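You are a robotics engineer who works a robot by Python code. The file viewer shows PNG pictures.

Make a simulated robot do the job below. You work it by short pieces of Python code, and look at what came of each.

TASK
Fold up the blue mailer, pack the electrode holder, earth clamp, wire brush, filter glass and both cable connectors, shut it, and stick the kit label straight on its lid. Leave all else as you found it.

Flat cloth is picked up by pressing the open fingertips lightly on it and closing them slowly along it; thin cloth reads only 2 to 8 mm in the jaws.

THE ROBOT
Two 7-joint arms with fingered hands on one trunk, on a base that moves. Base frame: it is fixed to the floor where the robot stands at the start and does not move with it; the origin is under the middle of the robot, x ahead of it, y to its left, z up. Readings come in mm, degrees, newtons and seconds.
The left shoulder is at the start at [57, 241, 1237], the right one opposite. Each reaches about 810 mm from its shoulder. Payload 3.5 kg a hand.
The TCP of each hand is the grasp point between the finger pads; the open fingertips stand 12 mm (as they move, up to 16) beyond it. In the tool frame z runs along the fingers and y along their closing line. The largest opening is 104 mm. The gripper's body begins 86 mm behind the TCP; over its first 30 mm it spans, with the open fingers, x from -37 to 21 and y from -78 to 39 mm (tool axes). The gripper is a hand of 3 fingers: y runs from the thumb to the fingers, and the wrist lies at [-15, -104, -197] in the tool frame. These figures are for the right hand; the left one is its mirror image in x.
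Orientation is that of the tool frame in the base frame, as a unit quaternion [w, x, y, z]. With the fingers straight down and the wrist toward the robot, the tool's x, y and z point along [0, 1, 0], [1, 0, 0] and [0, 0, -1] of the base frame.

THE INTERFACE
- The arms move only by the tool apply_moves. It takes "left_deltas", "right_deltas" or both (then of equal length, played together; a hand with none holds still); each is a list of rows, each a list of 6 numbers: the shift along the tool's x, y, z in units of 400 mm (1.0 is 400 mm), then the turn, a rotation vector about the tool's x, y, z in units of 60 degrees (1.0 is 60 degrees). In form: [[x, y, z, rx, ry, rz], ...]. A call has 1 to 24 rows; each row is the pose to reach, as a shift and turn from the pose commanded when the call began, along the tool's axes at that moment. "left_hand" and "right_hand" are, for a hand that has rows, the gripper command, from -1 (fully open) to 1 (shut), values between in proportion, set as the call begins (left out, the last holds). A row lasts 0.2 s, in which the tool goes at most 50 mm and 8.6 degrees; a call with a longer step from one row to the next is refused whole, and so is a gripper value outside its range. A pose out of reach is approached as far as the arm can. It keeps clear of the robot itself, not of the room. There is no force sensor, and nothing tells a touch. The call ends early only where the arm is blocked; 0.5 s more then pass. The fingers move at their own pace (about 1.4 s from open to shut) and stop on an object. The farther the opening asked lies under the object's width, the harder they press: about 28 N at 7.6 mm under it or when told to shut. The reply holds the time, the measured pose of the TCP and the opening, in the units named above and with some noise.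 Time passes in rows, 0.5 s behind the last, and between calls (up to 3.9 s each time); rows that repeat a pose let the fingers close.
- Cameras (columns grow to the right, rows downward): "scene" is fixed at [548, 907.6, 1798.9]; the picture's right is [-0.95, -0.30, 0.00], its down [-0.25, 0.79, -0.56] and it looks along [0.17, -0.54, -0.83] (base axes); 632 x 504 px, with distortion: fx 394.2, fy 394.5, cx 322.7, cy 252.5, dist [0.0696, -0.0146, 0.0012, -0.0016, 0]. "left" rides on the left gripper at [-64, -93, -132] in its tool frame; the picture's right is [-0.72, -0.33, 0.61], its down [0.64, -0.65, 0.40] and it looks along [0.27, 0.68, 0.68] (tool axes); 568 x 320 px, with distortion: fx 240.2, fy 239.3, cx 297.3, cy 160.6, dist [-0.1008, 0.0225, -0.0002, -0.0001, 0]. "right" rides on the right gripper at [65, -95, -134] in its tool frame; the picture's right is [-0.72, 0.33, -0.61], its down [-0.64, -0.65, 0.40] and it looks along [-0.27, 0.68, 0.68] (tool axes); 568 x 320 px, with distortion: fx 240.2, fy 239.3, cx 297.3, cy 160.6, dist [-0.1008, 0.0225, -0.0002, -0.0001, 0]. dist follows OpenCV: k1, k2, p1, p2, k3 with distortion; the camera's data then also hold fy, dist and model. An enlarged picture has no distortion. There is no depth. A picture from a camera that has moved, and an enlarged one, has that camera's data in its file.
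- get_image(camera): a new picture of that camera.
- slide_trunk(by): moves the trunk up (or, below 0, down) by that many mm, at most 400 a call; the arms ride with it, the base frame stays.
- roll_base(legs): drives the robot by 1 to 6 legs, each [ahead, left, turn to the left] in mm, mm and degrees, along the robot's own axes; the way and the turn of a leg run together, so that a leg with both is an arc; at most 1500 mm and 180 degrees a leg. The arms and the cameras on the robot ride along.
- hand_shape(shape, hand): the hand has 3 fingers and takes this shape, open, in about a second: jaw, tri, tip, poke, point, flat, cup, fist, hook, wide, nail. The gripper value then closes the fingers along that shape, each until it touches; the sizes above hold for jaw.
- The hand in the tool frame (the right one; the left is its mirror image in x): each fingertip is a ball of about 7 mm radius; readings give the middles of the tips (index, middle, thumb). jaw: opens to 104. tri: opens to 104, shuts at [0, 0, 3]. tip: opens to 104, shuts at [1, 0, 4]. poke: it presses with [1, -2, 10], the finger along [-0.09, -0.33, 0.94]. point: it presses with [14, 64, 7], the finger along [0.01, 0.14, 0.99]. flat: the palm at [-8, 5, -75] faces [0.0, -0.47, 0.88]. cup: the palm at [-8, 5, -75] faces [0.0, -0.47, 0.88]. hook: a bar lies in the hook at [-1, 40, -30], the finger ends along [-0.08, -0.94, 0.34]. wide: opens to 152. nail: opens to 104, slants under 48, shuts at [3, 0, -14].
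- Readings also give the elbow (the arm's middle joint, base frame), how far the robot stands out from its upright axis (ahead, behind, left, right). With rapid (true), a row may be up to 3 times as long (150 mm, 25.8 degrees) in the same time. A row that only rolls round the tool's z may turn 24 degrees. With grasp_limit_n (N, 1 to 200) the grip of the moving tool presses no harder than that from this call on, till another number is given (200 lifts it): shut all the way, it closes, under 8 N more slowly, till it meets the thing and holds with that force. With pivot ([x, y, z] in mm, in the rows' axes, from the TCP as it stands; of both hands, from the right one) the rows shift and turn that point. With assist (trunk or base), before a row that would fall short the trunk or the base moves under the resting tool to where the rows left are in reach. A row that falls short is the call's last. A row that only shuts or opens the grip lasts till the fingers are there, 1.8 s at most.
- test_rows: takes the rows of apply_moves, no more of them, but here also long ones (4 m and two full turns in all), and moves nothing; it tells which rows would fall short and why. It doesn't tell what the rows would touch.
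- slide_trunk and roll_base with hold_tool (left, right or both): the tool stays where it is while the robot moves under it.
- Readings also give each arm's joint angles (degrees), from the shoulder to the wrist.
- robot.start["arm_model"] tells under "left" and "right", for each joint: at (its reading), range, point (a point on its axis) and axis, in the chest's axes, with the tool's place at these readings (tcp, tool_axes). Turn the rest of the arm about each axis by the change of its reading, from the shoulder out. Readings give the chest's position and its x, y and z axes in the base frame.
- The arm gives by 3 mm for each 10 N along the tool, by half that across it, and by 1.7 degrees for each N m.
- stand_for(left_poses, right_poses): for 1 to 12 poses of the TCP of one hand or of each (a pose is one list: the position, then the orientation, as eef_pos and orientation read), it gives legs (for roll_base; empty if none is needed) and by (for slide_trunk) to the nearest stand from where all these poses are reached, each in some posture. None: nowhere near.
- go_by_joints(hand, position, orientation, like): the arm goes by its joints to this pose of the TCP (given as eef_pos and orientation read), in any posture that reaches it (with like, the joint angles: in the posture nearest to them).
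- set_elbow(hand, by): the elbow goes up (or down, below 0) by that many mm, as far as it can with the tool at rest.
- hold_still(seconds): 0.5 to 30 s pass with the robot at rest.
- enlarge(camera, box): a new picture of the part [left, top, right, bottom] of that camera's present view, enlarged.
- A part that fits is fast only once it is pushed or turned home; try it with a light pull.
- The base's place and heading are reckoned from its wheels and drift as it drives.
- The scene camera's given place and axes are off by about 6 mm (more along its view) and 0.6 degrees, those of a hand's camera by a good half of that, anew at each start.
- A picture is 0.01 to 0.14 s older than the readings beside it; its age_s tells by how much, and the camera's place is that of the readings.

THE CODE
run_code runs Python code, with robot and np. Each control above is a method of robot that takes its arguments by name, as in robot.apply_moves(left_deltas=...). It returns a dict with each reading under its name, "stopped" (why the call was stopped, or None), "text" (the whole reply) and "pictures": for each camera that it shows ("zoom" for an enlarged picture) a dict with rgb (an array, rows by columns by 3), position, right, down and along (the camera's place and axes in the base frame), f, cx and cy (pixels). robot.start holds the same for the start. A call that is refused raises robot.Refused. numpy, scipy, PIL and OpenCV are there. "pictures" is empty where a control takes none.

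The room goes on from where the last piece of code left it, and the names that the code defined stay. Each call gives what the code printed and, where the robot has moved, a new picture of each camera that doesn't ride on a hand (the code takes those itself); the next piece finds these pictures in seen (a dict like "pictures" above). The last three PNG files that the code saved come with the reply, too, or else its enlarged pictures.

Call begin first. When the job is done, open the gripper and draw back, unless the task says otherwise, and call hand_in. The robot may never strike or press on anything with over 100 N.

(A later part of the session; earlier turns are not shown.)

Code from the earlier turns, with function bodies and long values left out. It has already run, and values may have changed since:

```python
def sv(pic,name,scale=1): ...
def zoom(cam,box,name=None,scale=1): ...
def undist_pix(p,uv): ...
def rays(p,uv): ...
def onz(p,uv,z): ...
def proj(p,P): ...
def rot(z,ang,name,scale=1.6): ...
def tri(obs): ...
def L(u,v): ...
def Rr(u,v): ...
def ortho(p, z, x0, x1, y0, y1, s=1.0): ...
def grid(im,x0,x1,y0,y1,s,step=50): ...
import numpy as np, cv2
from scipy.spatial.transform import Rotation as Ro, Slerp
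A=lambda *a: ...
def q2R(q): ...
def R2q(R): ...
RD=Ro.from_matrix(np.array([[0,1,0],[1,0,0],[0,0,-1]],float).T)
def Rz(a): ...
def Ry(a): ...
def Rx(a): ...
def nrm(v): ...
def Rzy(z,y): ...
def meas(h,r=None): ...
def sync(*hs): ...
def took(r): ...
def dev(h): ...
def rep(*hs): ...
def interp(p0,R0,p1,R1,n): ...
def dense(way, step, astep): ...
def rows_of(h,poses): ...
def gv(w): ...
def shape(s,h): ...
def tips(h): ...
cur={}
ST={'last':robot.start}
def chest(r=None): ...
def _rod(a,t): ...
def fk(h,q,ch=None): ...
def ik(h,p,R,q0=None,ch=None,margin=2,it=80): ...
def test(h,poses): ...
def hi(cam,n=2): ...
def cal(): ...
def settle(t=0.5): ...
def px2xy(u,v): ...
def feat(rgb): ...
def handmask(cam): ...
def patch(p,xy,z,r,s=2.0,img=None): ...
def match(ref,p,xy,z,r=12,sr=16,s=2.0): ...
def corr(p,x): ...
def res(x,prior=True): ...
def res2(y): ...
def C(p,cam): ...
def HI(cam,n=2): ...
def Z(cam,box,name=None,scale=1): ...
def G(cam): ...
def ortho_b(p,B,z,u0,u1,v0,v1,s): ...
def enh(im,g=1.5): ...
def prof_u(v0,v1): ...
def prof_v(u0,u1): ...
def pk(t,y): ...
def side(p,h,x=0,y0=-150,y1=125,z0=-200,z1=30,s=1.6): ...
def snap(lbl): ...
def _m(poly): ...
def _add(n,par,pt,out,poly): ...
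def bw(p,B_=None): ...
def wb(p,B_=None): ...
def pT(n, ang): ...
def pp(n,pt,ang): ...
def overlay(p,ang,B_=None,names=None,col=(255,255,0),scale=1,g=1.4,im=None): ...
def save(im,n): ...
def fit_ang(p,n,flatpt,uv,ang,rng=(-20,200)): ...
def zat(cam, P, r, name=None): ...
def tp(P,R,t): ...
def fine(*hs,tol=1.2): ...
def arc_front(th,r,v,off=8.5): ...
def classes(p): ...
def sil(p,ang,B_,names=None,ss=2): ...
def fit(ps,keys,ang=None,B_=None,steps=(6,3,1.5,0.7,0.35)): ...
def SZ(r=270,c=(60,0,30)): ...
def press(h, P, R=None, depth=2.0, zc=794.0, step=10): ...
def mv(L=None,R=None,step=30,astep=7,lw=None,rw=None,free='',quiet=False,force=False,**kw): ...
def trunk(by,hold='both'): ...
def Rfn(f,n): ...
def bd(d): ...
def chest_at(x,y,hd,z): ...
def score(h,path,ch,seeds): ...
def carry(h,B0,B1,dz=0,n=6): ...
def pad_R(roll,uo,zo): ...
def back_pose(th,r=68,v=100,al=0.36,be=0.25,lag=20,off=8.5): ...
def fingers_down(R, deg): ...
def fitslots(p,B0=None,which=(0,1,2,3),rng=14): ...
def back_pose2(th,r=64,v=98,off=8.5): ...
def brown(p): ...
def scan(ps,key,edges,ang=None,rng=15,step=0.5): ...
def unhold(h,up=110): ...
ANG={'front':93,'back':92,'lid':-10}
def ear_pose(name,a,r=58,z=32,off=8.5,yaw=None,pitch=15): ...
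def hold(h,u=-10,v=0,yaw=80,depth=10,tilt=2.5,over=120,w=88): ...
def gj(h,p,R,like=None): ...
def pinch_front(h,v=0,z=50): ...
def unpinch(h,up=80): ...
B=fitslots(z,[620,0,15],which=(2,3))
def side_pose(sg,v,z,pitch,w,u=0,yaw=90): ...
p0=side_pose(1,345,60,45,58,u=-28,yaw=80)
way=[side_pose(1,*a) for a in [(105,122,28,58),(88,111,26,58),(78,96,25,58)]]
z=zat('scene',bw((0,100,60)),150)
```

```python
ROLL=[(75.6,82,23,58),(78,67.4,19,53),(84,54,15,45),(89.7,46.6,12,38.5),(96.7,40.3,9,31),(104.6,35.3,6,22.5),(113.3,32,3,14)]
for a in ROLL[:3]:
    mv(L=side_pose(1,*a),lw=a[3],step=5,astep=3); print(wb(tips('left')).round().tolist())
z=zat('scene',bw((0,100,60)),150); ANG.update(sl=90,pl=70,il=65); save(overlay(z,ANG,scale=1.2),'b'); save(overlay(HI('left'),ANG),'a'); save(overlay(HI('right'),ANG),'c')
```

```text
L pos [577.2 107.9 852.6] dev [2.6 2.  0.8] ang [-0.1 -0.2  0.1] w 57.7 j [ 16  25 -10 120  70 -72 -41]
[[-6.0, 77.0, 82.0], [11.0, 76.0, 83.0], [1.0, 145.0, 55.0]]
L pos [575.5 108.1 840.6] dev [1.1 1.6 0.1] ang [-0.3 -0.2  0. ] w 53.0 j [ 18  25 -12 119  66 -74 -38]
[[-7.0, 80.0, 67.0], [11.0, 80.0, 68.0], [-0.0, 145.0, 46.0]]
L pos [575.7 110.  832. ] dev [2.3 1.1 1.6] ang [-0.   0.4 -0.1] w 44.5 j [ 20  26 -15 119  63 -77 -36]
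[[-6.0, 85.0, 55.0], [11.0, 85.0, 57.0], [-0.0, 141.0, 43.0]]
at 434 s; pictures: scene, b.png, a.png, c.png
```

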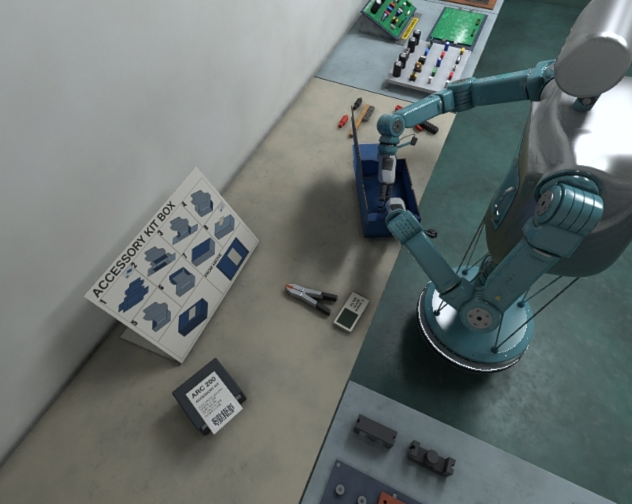

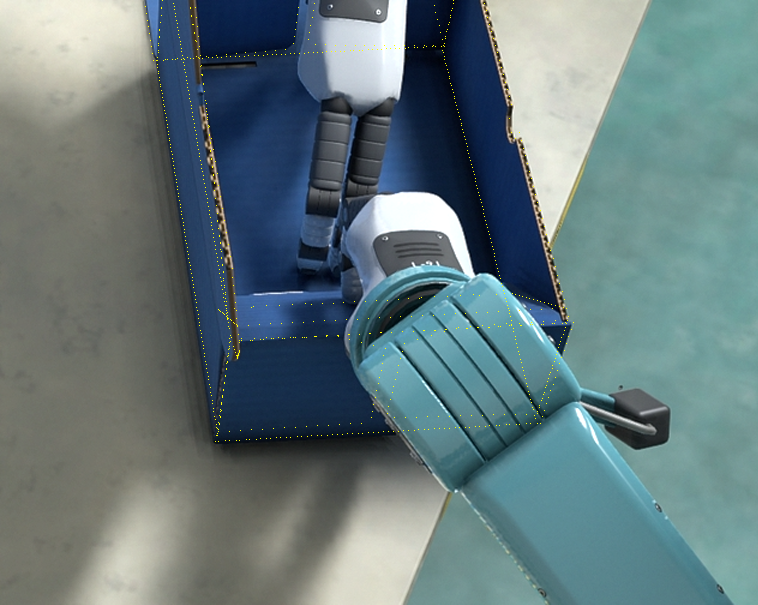

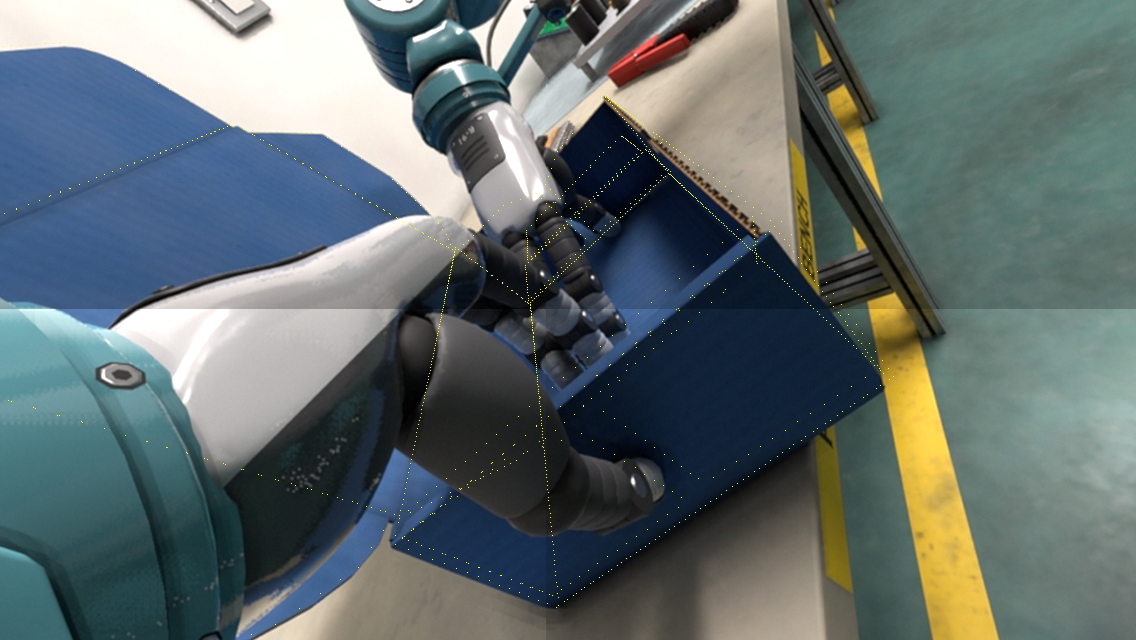

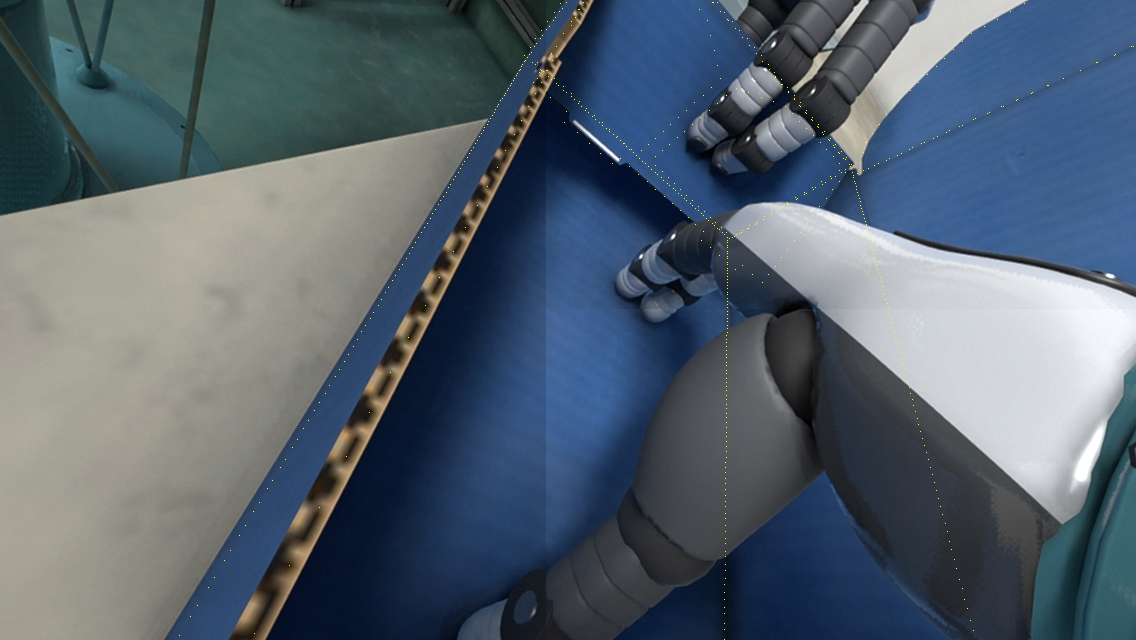

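```python
for a in ROLL[3:]:
    mv(L=side_pose(1,*a),lw=a[3],step=5,astep=3); print(wb(tips('left')).round().tolist())
sv(zat('right',bw((0,120,25)),75),'a',1.5)
mv(L=side_pose(1,117.5,32,2,9.5),lw=2,step=5,astep=3); print(wb(tips('left')).round().tolist())
sv(zat('right',bw((0,120,25)),75),'b',1.5)
save(overlay(HI('left'),{**ANG,'pl':90,'il':90}),'c')
```

```text
L pos [573.9 113.6 826.7] dev [1.5 2.3 1.4] ang [-0.1  0.3  0. ] w 37.6 j [ 21  26 -16 119  61 -78 -34]
[[-6.0, 92.0, 48.0], [10.0, 92.0, 48.0], [-1.0, 142.0, 38.0]]
L pos [571.8 118.9 822.5] dev [0.6 4.5 1.5] ang [0.4 0.2 0.2] w 28.3 j [ 22  27 -18 119  59 -80 -32]
[[-6.0, 107.0, 41.0], [11.0, 105.0, 42.0], [0.0, 141.0, 38.0]]
L pos [571.7 119.5 821.9] dev [1.8 1.7 4.3] ang [-0.3 -0.2  0.3] w 24.0 j [ 23  27 -19 119  58 -82 -30]
[[-6.0, 107.0, 40.0], [11.0, 108.0, 41.0], [0.0, 140.0, 38.0]]
L pos [570.8 121.  822.1] dev [ 2.5 -0.8  6.6] ang [-0.6 -0.2  0.3] w 21.4 j [ 25  27 -20 119  56 -85 -28]
[[-6.0, 110.0, 41.0], [11.0, 109.0, 41.0], [-1.0, 141.0, 39.0]]
L pos [570.4 123.8 822.4] dev [2.8 0.3 6.5] ang [-0.8 -0.2 -0. ] w 19.7 j [ 25  27 -21 119  56 -85 -28]
[[-7.0, 113.0, 40.0], [11.0, 112.0, 41.0], [0.0, 142.0, 40.0]]
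at 438 s; pictures: scene, a.png, b.png, c.png
```

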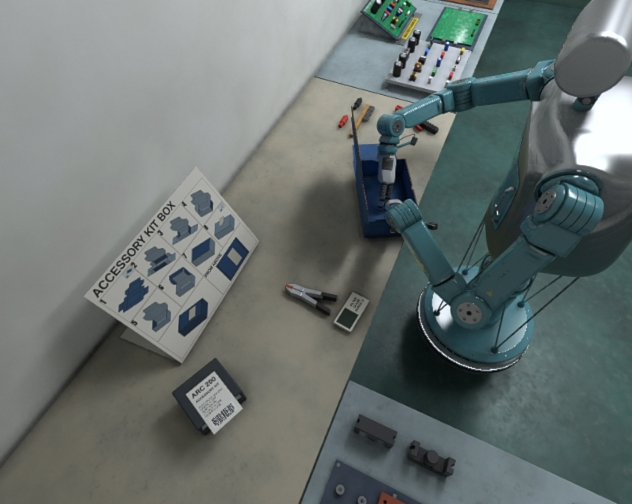

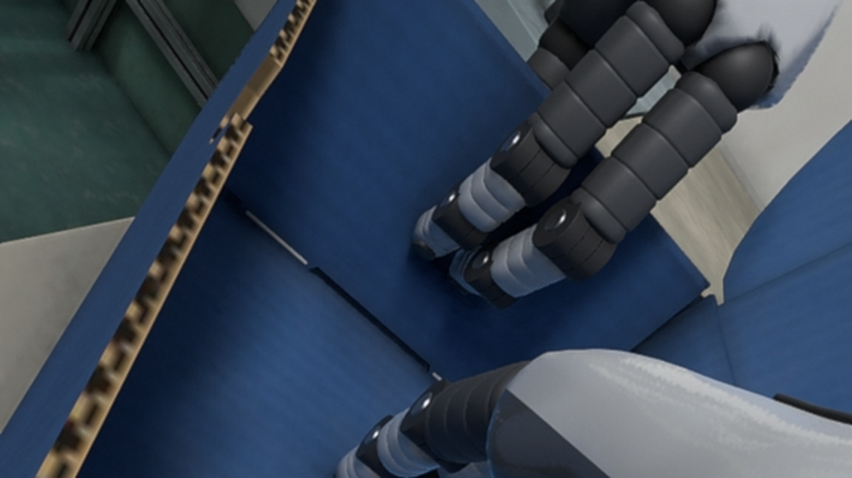

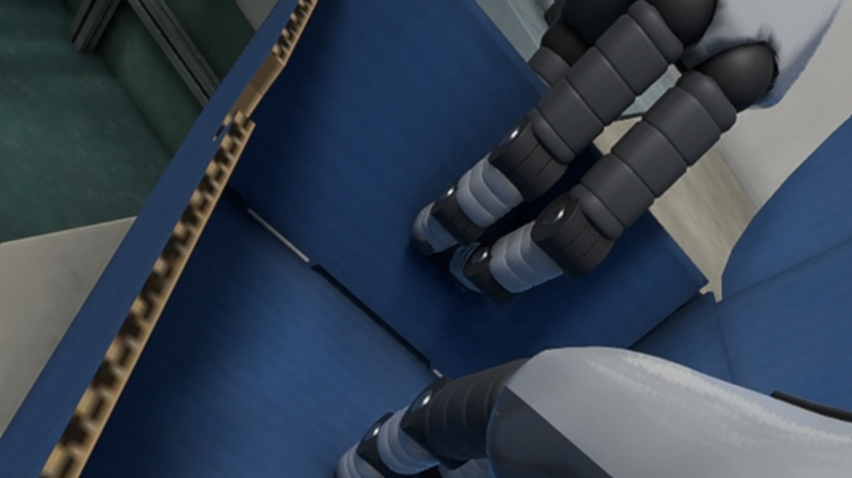

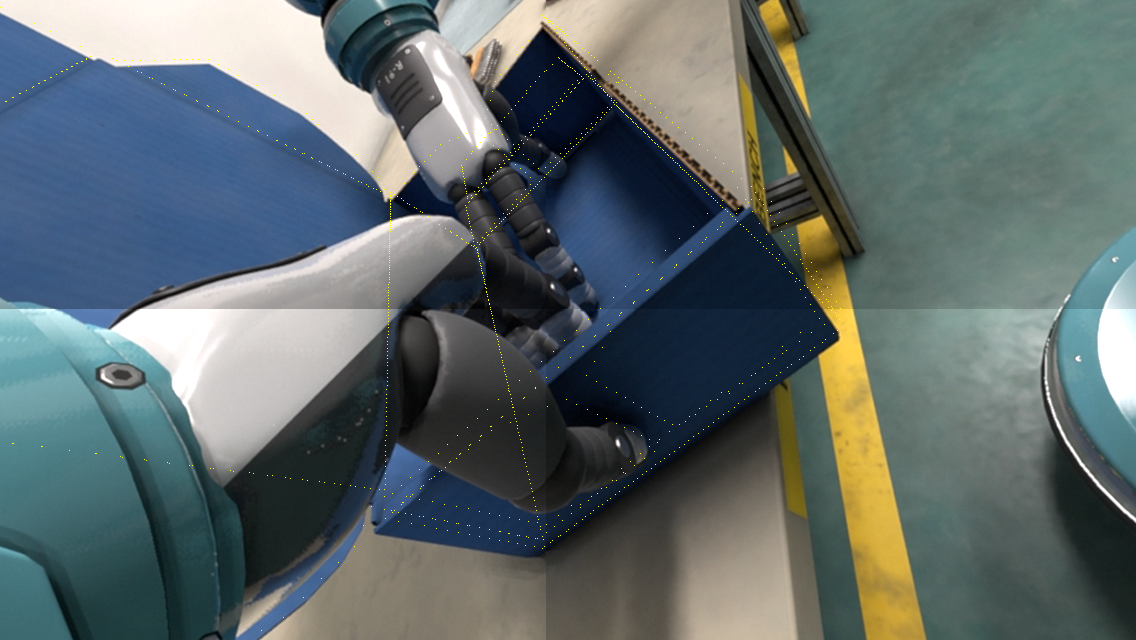

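```python
mv(L=side_pose(1,117.5,41,2,9.5),lw=0,step=3,astep=3); print(wb(tips('left')).round().tolist()); rep('right')
sv(zat('right',bw((0,120,25)),75),'b',1.5)
save(overlay(HI('left'),{**ANG,'pl':90,'il':90}),'c')
```

```text
L pos [569.3 125.7 823.7] dev [ 1.7  2.2 -1.2] ang [-0.5  0.1  0.3] w 17.6 j [ 25  27 -21 120  56 -86 -28]
[[-7.0, 114.0, 41.0], [11.0, 115.0, 41.0], [0.0, 146.0, 42.0]]
R pos [626.4 -38.1 785. ] dev [-0.7  2.7  9. ] ang [ 2.9 -0.7  0.4] w 128.2 j [ 65  24 -68  83  87 -66 -55]
at 439 s; pictures: scene, b.png, c.png
```

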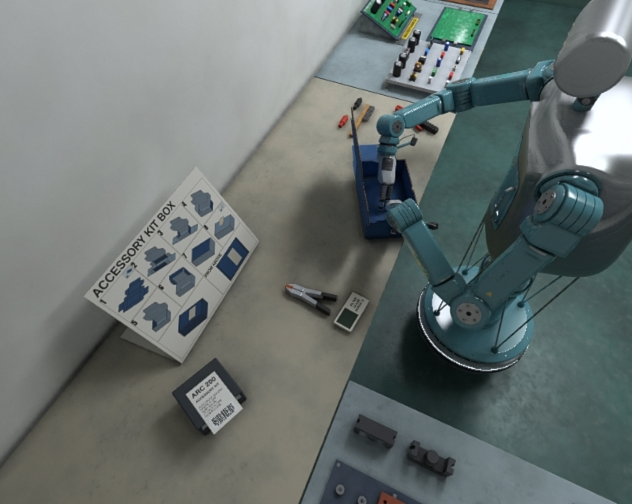

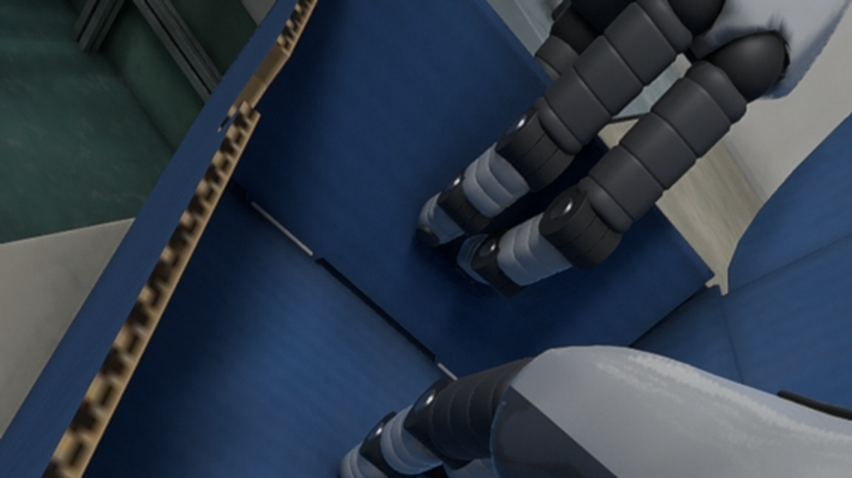

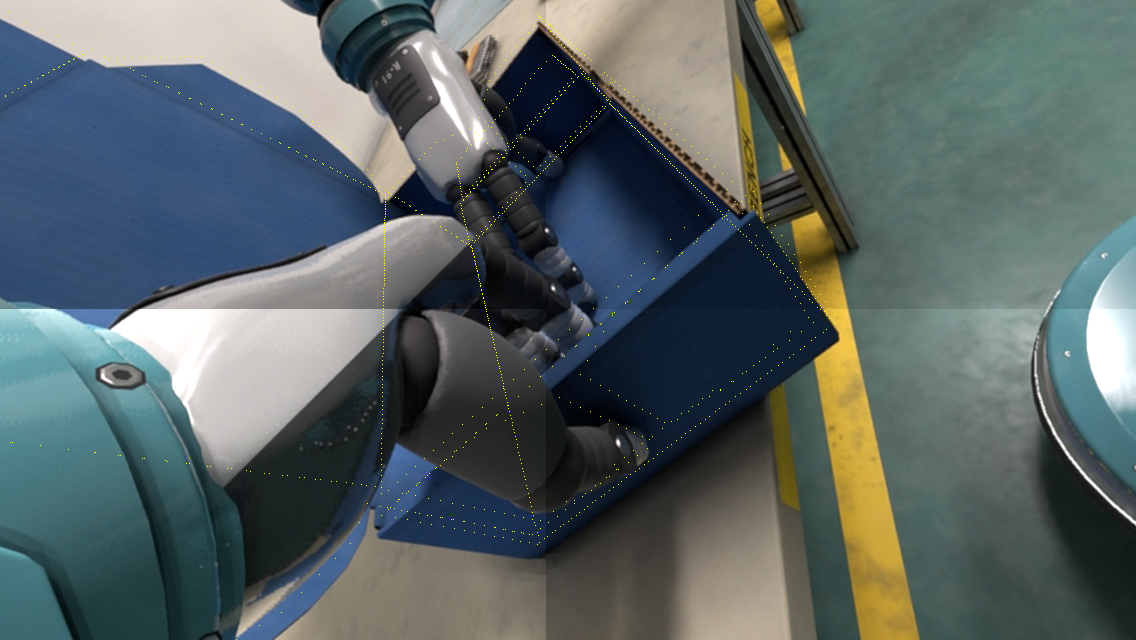

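```python
def rot_about(h,P,axis,deg,shift=(0,0,0)):
    p,R=cur[h]; Q=Ro.from_rotvec(np.radians(deg)*nrm(axis)); return (P+Q.apply(p-P)+np.array(shift,float),Q*R)
Pth=bw((0,137,42))
tg=rot_about('left',Pth,bd([1,0,0]),-6,bd([0,-1,0])); print(wb(tg[0]+tg[1].apply([0,16,4])),wb(tg[0]+tg[1].apply([0,-16,3])))
for i in range(2):
    mv(L=rot_about('left',Pth,bd([1,0,0]),-6,bd([0,-1,0])),step=3,astep=2); print(wb(tips('left')).round().tolist())
sv(zat('right',bw((0,120,25)),75),'b',1.5)
save(overlay(HI('left'),{**ANG,'pl':90,'il':90}),'c')
```

```text
[ -2.5 112.6  43.9] [ -2.5 144.5  40.4]
L pos [569.  126.4 824. ] dev [ 1.2  3.5 -1.6] ang [0.1 0.3 0.5] w 15.5 j [ 21  27 -16 120  59 -82 -32]
[[-7.0, 119.0, 43.0], [11.0, 119.0, 43.0], [-0.0, 144.0, 40.0]]
L pos [568.8 124.7 824.3] dev [ 0.8  2.3 -2.1] ang [ 0.2  0.5 -0.1] w 10.6 j [ 18  27 -13 120  64 -77 -37]
[[-4.0, 121.0, 44.0], [10.0, 121.0, 45.0], [-0.0, 140.0, 41.0]]
at 442 s; pictures: scene, b.png, c.png
```

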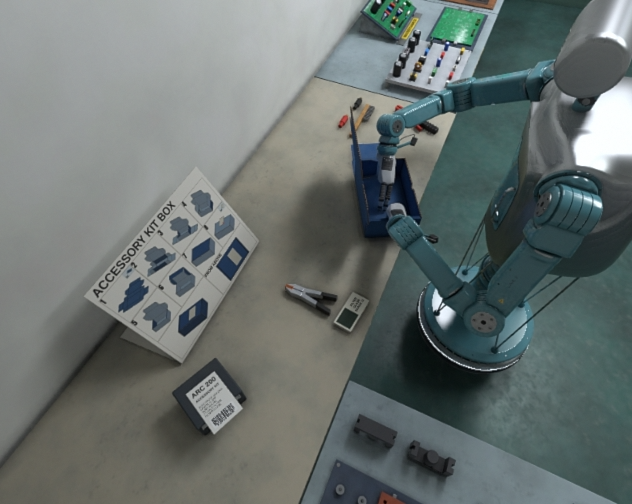

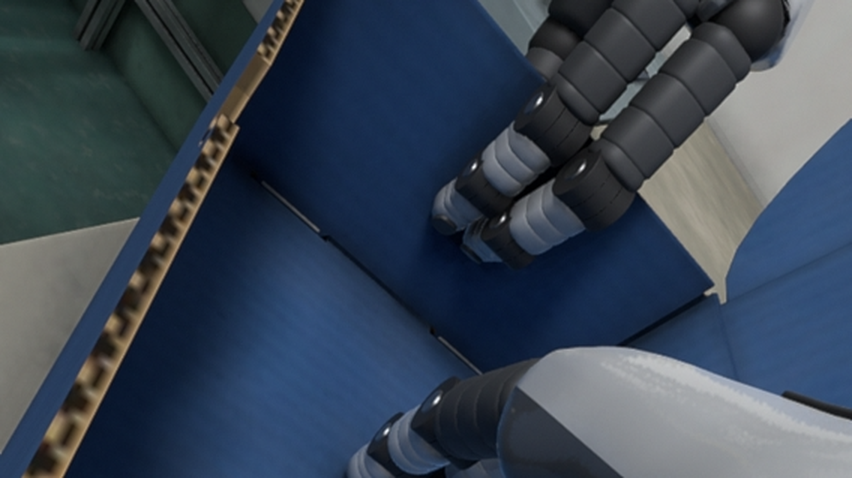

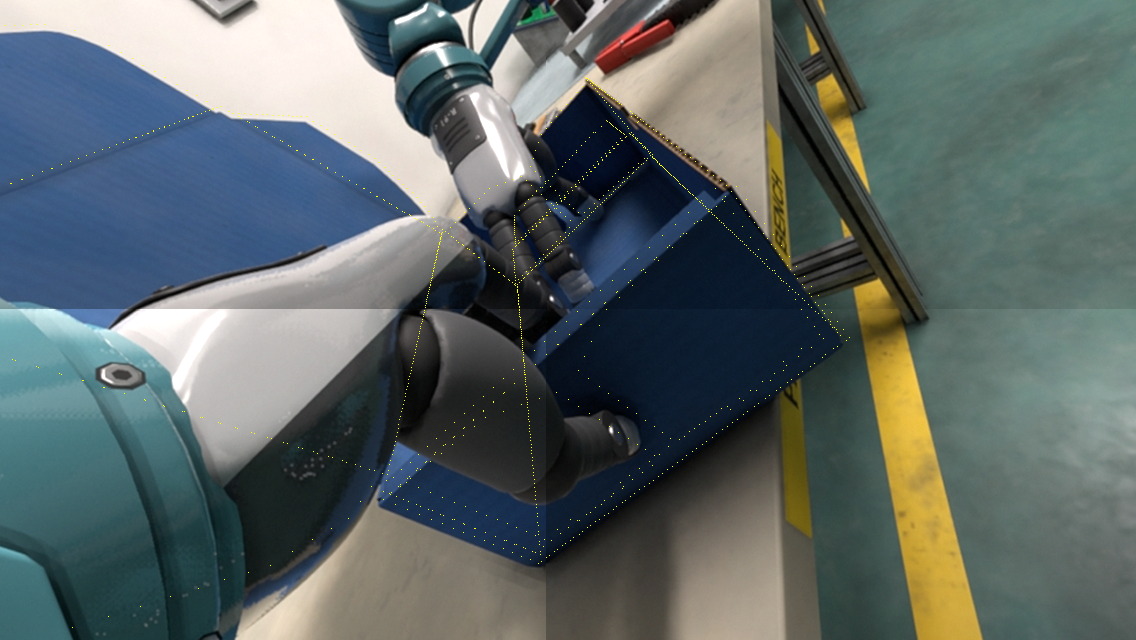

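```python
mv(L=rot_about('left',Pth,bd([1,0,0]),12,[0,0,-3]),step=3,astep=2); print(wb(tips('left')).round().tolist())
sv(zat('right',bw((0,120,25)),75),'a',1.5)
mv(lw=36); sync('left')
sv(zat('right',bw((0,120,25)),75),'b',1.5)
save(overlay(HI('left'),{**ANG,'pl':90,'il':90}),'c')
```

```text
L pos [570.4 125.5 824.1] dev [2.1 3.8 2.5] ang [-0.3  0.2 -0.3] w 9.3 j [ 26  27 -21 119  56 -87 -28]
[[-8.0, 123.0, 42.0], [12.0, 123.0, 43.0], [0.0, 142.0, 41.0]]
L pos [570.5 124.8 822.8] dev [2.2 3.1 1.2] ang [-0.1  0.5 -0.1] w 33.4 j [ 26  27 -21 119  56 -87 -28]
at 445 s; pictures: scene, a.png, b.png, c.png
```

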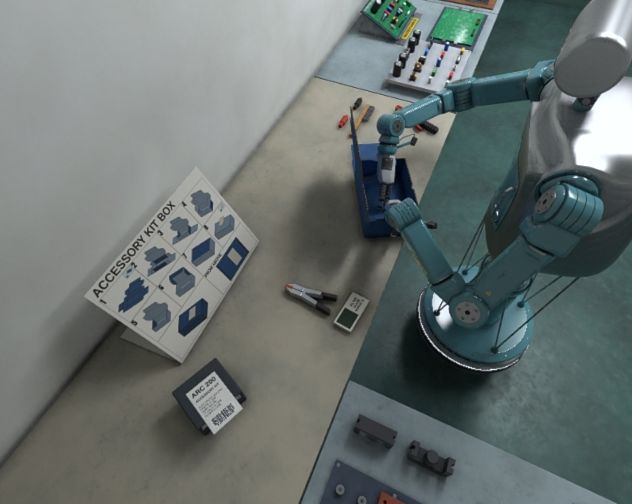

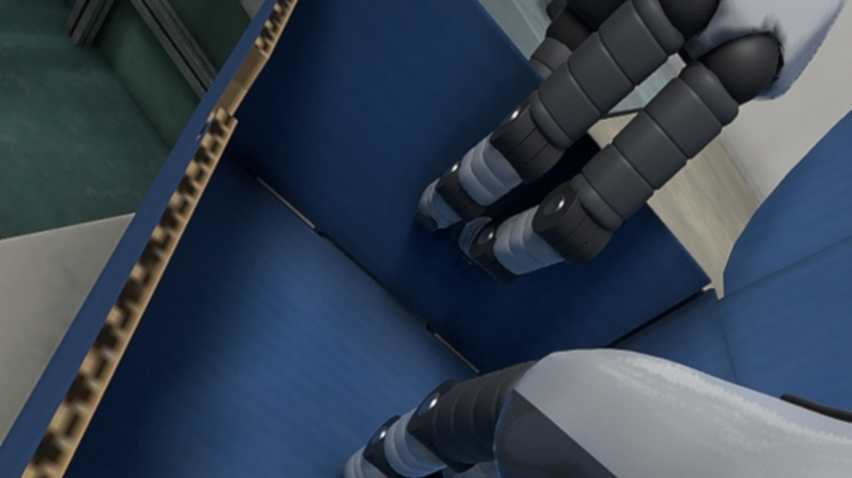

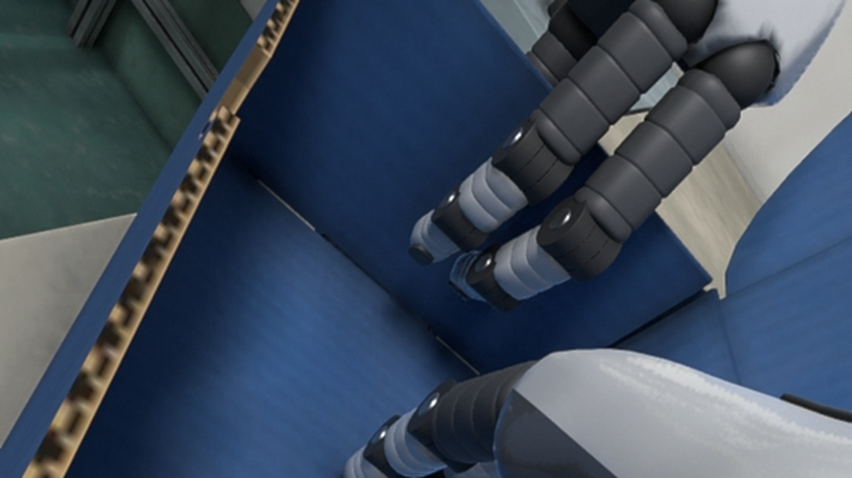

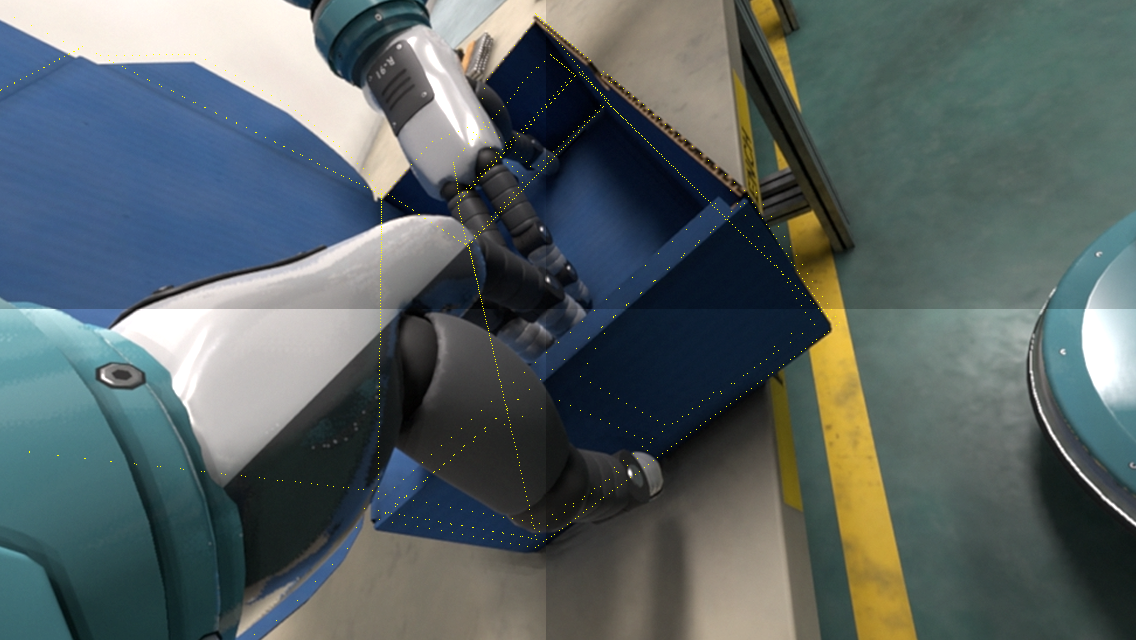

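```python
ANG.update(sl=90,pl=90,il=90)
unhold('right',125)
mv(R=(A(520,-400,930),Rz(55)*Ry(-10)*RD),free='r'); shape('jaw','right')
mv(lw=0,quiet=True)
Bt=[617,-5,-29]
mv(L=carry('left',B,Bt,dz=1,n=10),step=8,astep=2.5)
mv(lw=36,quiet=True); sync('left'); mv(L=(cur['left'][0]+A(0,0,85),None),step=15,free='l')
z=zat('scene',bw((0,-40,60),Bt),260); B=fitslots(z,Bt,which=(2,3))
ANG['front']=scan([z],'front',['front']); ANG['back']=scan([z],'back',['br']); ANG['lid']=scan([z],'lid',['dl','dr','tuck'])
save(overlay(z,ANG,scale=1.3),'b')
```

```text
R pos [ 523.5 -396.8  928.6] dev [ 3.5  3.2 -1.4] ang [-0.1 -0.3 -0.3] w 128.1 j [ 50 107 -60 115 144 -42 -74]
L pos [678.5 106.8 823.4] dev [-2.  -1.4 -0.4] ang [-0.1 -0.2 -0. ] w 4.8 j [  64   12  -36   57   75 -102  -89]
L pos [677.6 107.5 908.2] dev [-0.8  0.4 -0.3] ang [0. 0. 0.] w 36.4 j [  72   16  -42   64   87 -105  -78]
slots [630.8, -12.3, -22.3] [0.3499999940395355, 0.47999998927116394]
front 87.0 score 0.55
back 82.5 score 0.46
lid 1.5 score 0.33
at 464 s; pictures: scene, b.png
```

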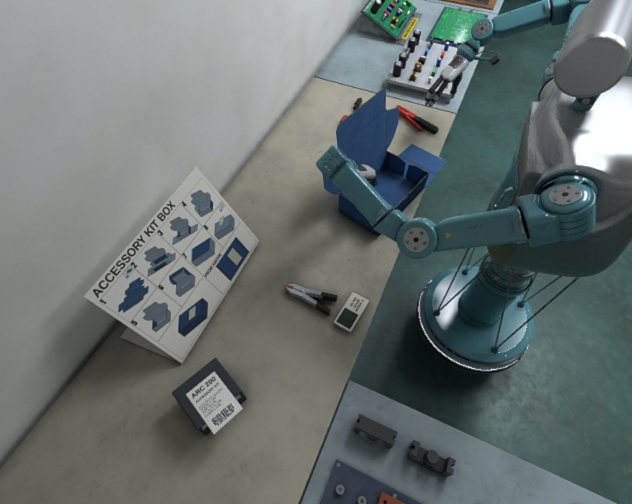

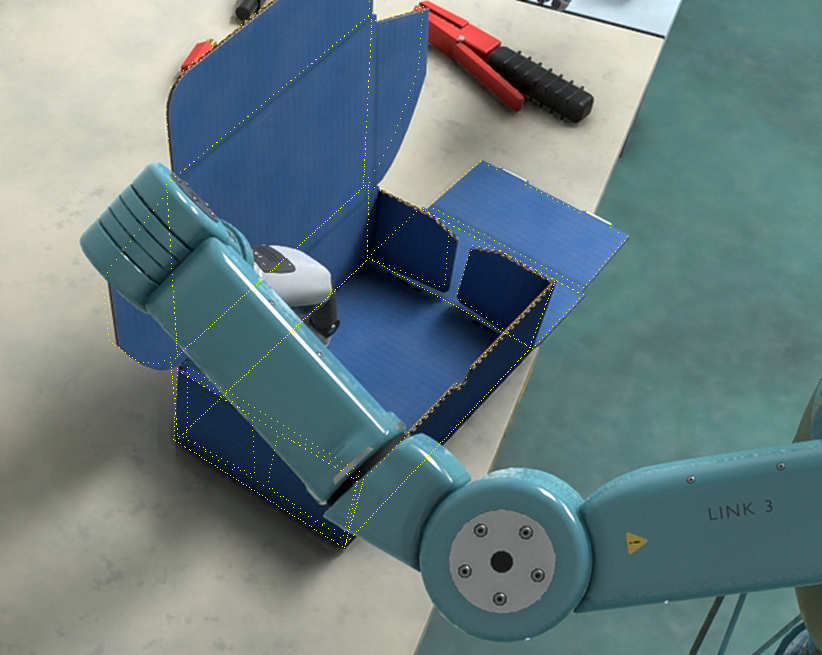

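```python
mv(L=(bw((0,130,125)),Rz(B[2]-90)*RD),quiet=True,free='l'); mv(L=(bw((0,130,48)),None),step=15,quiet=True); fine('left'); mv(lw=0,grasp_limit_n=15)
Bt=[598,-5,-31]
mv(L=carry('left',B,Bt,dz=1,n=5),step=8,astep=2.5)
mv(lw=36,quiet=True,grasp_limit_n=200); sync('left'); mv(L=(cur['left'][0]+A(0,0,85),None),step=15,free='l')
z=zat('scene',bw((0,-40,60),Bt),260); B=fitslots(z,[602,-7,-28],which=(2,3))
ANG['front']=scan([z],'front',['front']); ANG['back']=scan([z],'back',['br']); ANG['lid']=scan([z],'lid',['dl','dr','tuck'])
save(overlay(z,ANG,scale=1.3),'b'); print(bw((-28,-259,0)),bw((-28,-301,0)))
```

```text
L pos [680.2 109.4 827.6] dev [ 0.1  1.4 -0.4] ang [ 0.5 -0.3  0.5] w 4.3 j [ 65  18 -45  64  82 -94 -79]
L pos [662.7 107.1 828.7] dev [-2.3  0.7 -0.3] ang [ 0.1 -0.4  0.6] w 3.8 j [ 65  18 -46  66  84 -98 -84]
L pos [664.9 107.6 914.1] dev [2.1 0.3 0.1] ang [-0.  0.  0.] w 36.5 j [  73   20  -47   70   91 -103  -75]
slots [611.41, -7.97, -24.24] [0.38999998569488525, 0.44999998807907104]
front 88.0 score 0.52
back 84.0 score 0.45
lid -1.0 score 0.39
[ 479.5 -232.6  780. ] [ 462.3 -270.9  780. ]
at 474 s; pictures: scene, b.png
```

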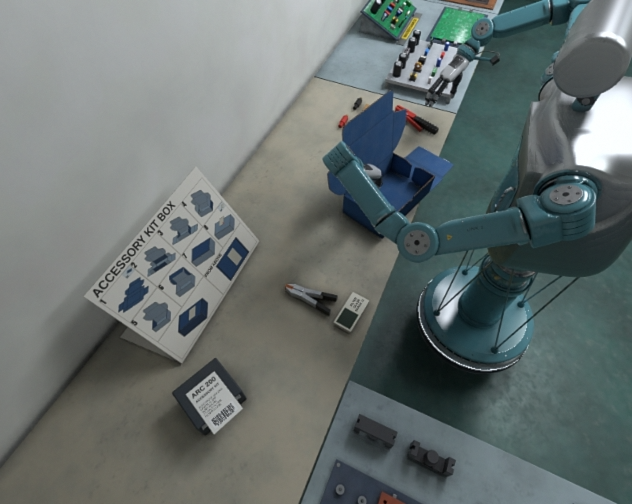

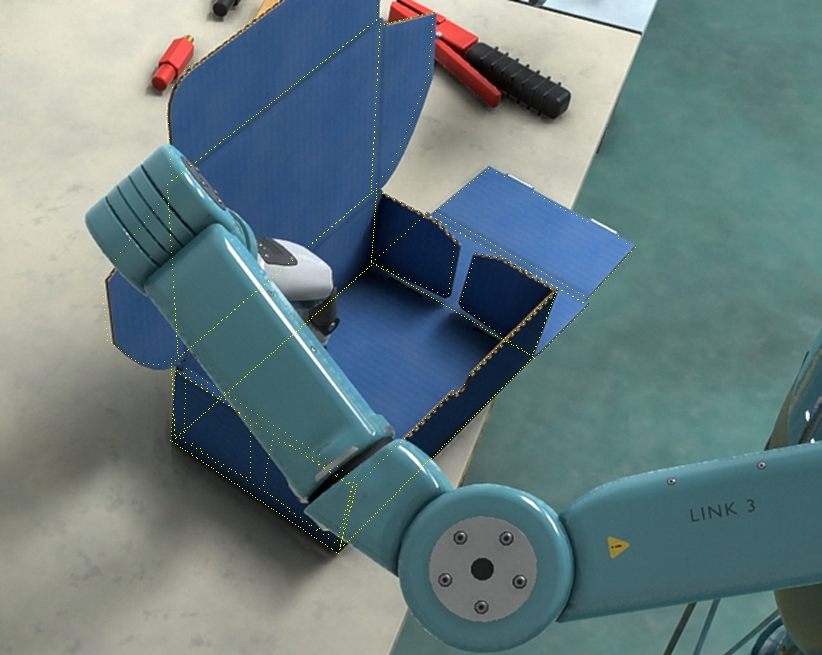

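```python
hold('left',u=-8,v=38,yaw=76,over=130)
z=zat('scene',bw((0,-40,60)),260); B=fitslots(z,which=(2,3),rng=5)
p0=side_pose(-1,345,60,45,58,u=-55,yaw=85)
gj('right',*p0,[-10,45,10,110,80,-60,-50]); print(ST['last']['right_elbow'])
mv(R=[side_pose(-1,340,-42,50,58,u=-55,yaw=85)],rw=58,step=15,free='r')
mv(R=[side_pose(-1,262,-42,50,58,u=-53,yaw=85)],step=12); print(wb(tips('right')),tips('right'))
z=zat('scene',bw((0,-160,30)),200); save(overlay(z,ANG,scale=1.2),'b'); save(overlay(HI('right'),ANG),'a')
```

```text
L pos [621.1  31.3 785.8] dev [1.4 1.3 9.8] ang [-2.1 -0.2 -0.1] w 129.7 j [ 55  19 -52  84  74 -78 -55]
[[4.0, -31.0, 10.0], [20.0, -28.0, 10.0], [-24.0, 108.0, 11.0]]
slots [611.12, -7.83, -24.18] [0.4000000059604645, 0.44999998807907104]
R pos [ 403.3 -324.8  817.8] dev [-0.2 -0.9  0.4] ang [ 0.3 -0.2 -0.2] w 104.1 j [-22  17  44 106 116 -96 -90]
[92.0, -349.4, 898.4]
R pos [ 407.8 -317.2  714.1] dev [1.3 0.3 1.1] ang [-0.1  0.  -0.1] w 57.8 j [ -14   16   37   79  111 -100 -111]
R pos [ 439.1 -246.8  712.6] dev [-1.2  0.4 -0.4] ang [-0.1  0.1  0. ] w 58.2 j [ -15   13   25   88  110  -87 -109]
[[ -63.6 -262.6  -42.6]
 [ -45.  -262.4  -42.7]
 [ -60.2 -310.2  -97.4]] [[ 445.5 -221.4  737.4]
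 [ 462.6 -228.7  737.3]
 [ 429.1 -266.2  682.6]]
at 490 s; pictures: scene, b.png, a.png
```

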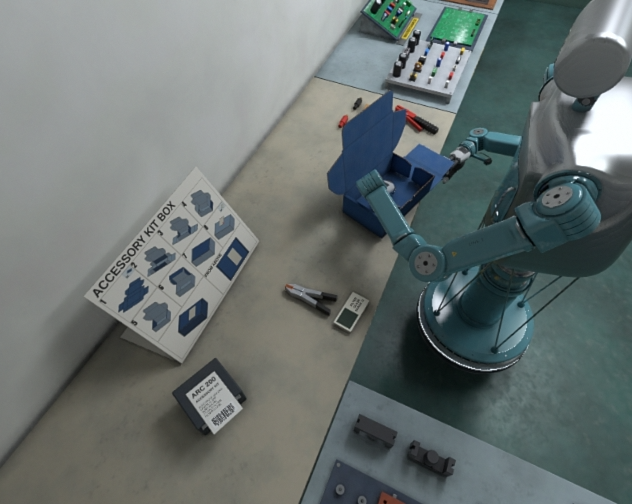

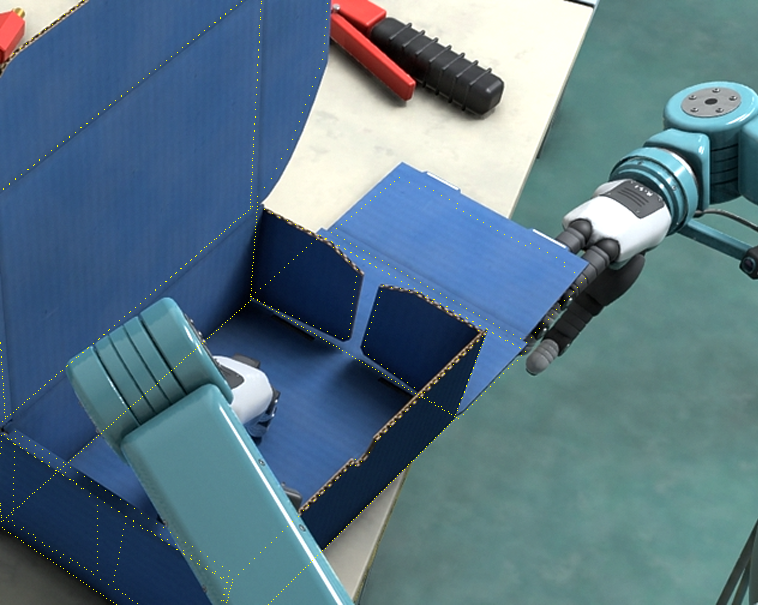

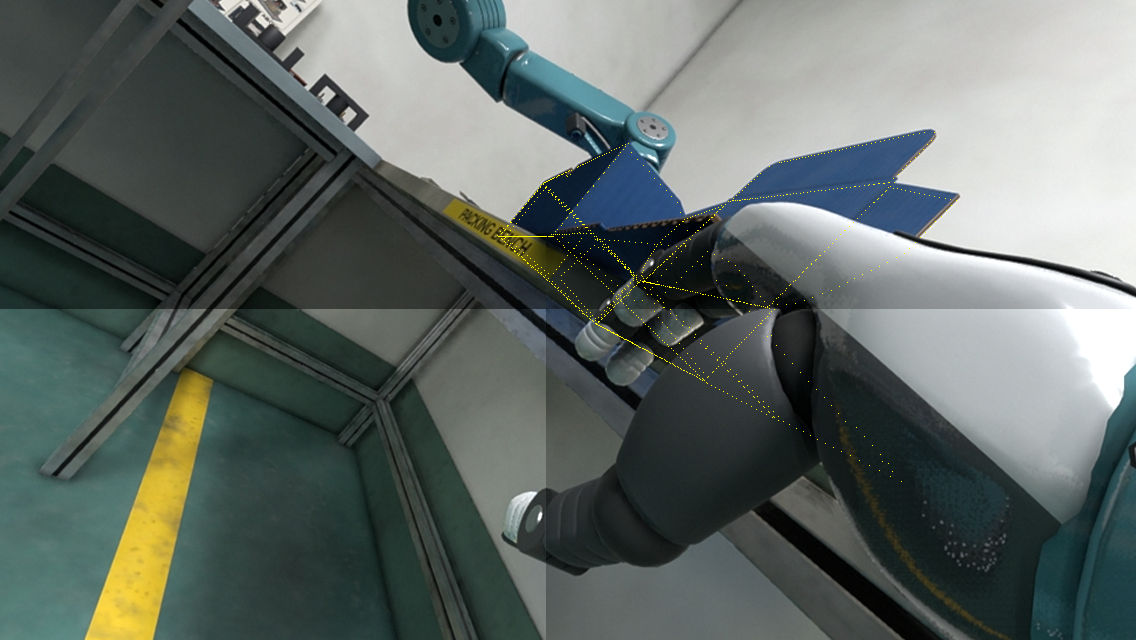

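```python
way=[side_pose(-1,*a) for a in [(259,-10,50,58,-53,85),(247,30,50,58,-50,85),(224,70,47,58,-38,86),(190,103,42,58,-20,88),(155,120,35,58,-6,90),(126,124,30,58,0,90)]]
mv(R=way,step=9,astep=4); print(wb(tips('right')))
z=zat('scene',bw((0,-100,70)),170); ANG.update(sr=88,pr=14,ir=12); save(overlay(z,ANG,scale=1.0),'a')
way=[side_pose(-1,*a) for a in [(105,122,28,58),(88,111,26,58),(79,96,25,58)]]
mv(R=way,step=6,astep=4); print(wb(tips('right')))
z=zat('scene',bw((0,-90,60)),150); ANG.update(sr=89,pr=48,ir=42); save(overlay(z,ANG,scale=1.2),'b'); save(overlay(HI('right'),ANG),'c')
```

```text
R pos [ 542.  -152.4  890.3] dev [-1.5 -0.   0.7] ang [-0.2  0.2  0.1] w 57.1 j [  6  27   5 128  81 -74 -43]
[[  -9.4 -129.1  124.3]
 [   6.6 -126.8  123.8]
 [  -3.1 -191.    89.6]]
R pos [ 560.  -109.4  861.2] dev [-2.3  1.1 -3.4] ang [ 0.  -0.1  0.3] w 59.4 j [ 12  24  -7 125  68 -73 -39]
[[ -10.6  -79.8   92.5]
 [   5.6  -78.3   93. ]
 [  -4.1 -146.    63.1]]
at 500 s; pictures: scene, a.png, b.png, c.png
```

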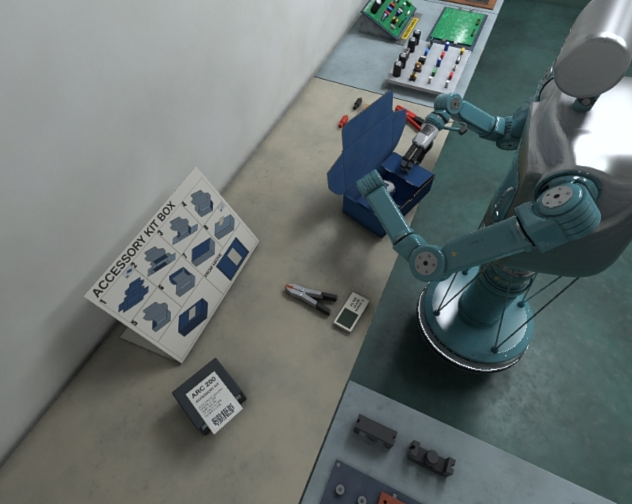

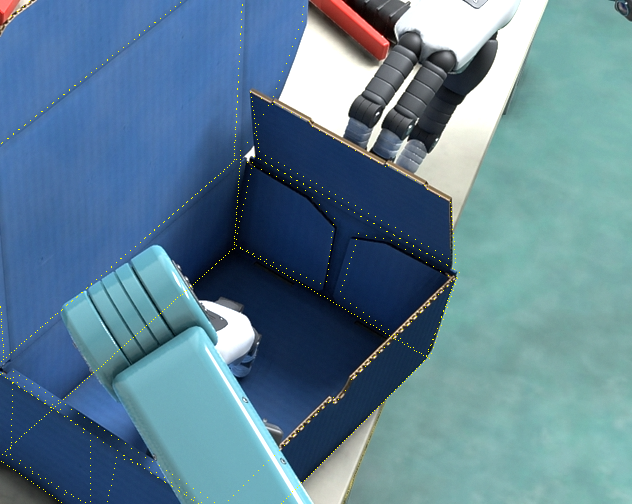

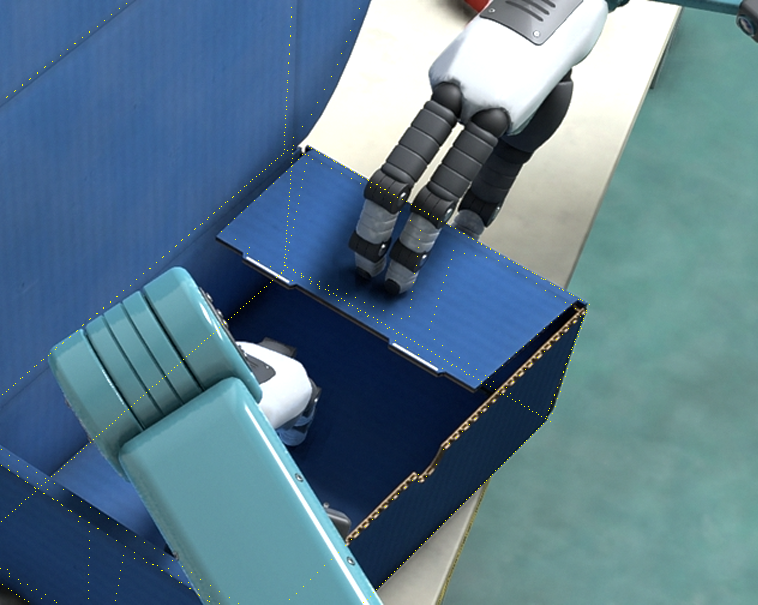

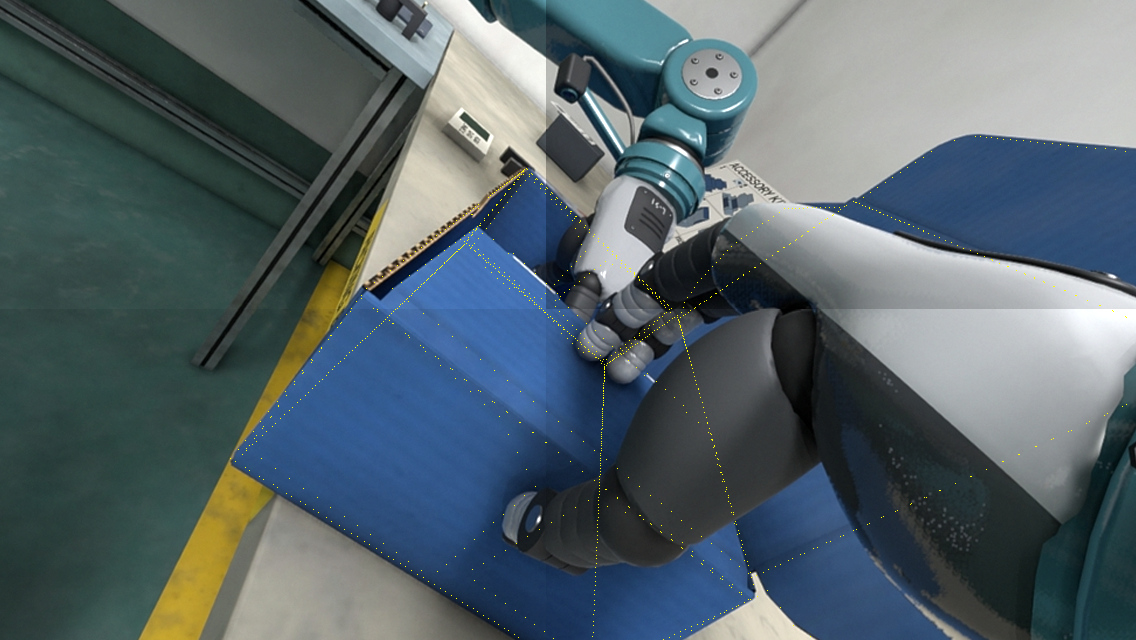

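```python
ROLL2=[(76,84,23,58),(78.5,69,18,53),(85,55,12,44),(91,47,7,37),(98,41,3,29)]
for a in ROLL2:
    mv(R=side_pose(-1,*a,u=2),rw=a[3],step=5,astep=3); print(wb(tips('right')).round().tolist())
for a,w in [((106,41,6,21),21),((112,42,11,15),12),((117,43,16,10.5),0)]:
    mv(R=side_pose(-1,*a,u=2),rw=w,step=3,astep=2); print(wb(tips('right')).round().tolist())
sv(zat('scene',bw((0,-120,30)),90),'b',1.3); sv(zat('left',bw((0,-120,25)),75),'a',1.3)
```

```text
R pos [ 563.1 -106.9  852.9] dev [-2.1  2.1 -0.9] ang [-0.  -0.1  0.3] w 58.8 j [ 13  24  -9 124  66 -73 -38]
[[-9.0, -76.0, 83.0], [8.0, -76.0, 83.0], [-2.0, -143.0, 56.0]]
R pos [ 562.5 -109.4  841.5] dev [-2.3  0.4 -1.1] ang [-0.2  0.1  0.2] w 49.2 j [ 15  24 -12 124  62 -76 -35]
[[-9.0, -82.0, 67.0], [8.0, -80.0, 68.0], [-2.0, -141.0, 49.0]]
R pos [ 563.3 -111.8  832.7] dev [-0.4  0.3 -0.4] ang [-0.1  0.   0.2] w 44.7 j [ 18  24 -15 123  58 -80 -31]
[[-7.0, -85.0, 55.0], [10.0, -85.0, 54.0], [-1.0, -142.0, 45.0]]
R pos [ 562.  -114.2  827.1] dev [-0.7  0.3 -1. ] ang [-0.3 -0.1 -0. ] w 38.0 j [ 21  24 -18 123  54 -84 -28]
[[-8.0, -93.0, 46.0], [11.0, -91.0, 47.0], [-1.0, -140.0, 42.0]]
R pos [ 559.2 -118.9  822.6] dev [-2.3 -1.8 -1.6] ang [-0.6 -0.1  0.2] w 27.4 j [ 23  24 -20 122  52 -88 -26]
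[[-8.0, -108.0, 42.0], [9.0, -105.0, 41.0], [-2.0, -139.0, 40.0]]
R pos [ 559.4 -119.5  821.5] dev [-0.4  1.4 -1.9] ang [-0.3  0.2  0.1] w 24.1 j [ 20  25 -18 123  54 -85 -28]
[[-8.0, -106.0, 41.0], [10.0, -105.0, 41.0], [-1.0, -139.0, 38.0]]
R pos [ 557.2 -123.4  823.5] dev [-1.3  0.4  0.1] ang [-0.6  0.4  0.2] w 20.5 j [ 17  26 -14 123  58 -80 -32]
[[-7.0, -110.0, 44.0], [9.0, -110.0, 43.0], [-2.0, -140.0, 40.0]]
R pos [ 554.9 -125.   822. ] dev [-2.4  1.4 -1.7] ang [-0.4  0.3  0.3] w 19.3 j [ 13  26 -11 123  62 -75 -37]
[[-7.0, -114.0, 44.0], [10.0, -113.0, 43.0], [-3.0, -140.0, 38.0]]
at 510 s; pictures: scene, b.png, a.png
```

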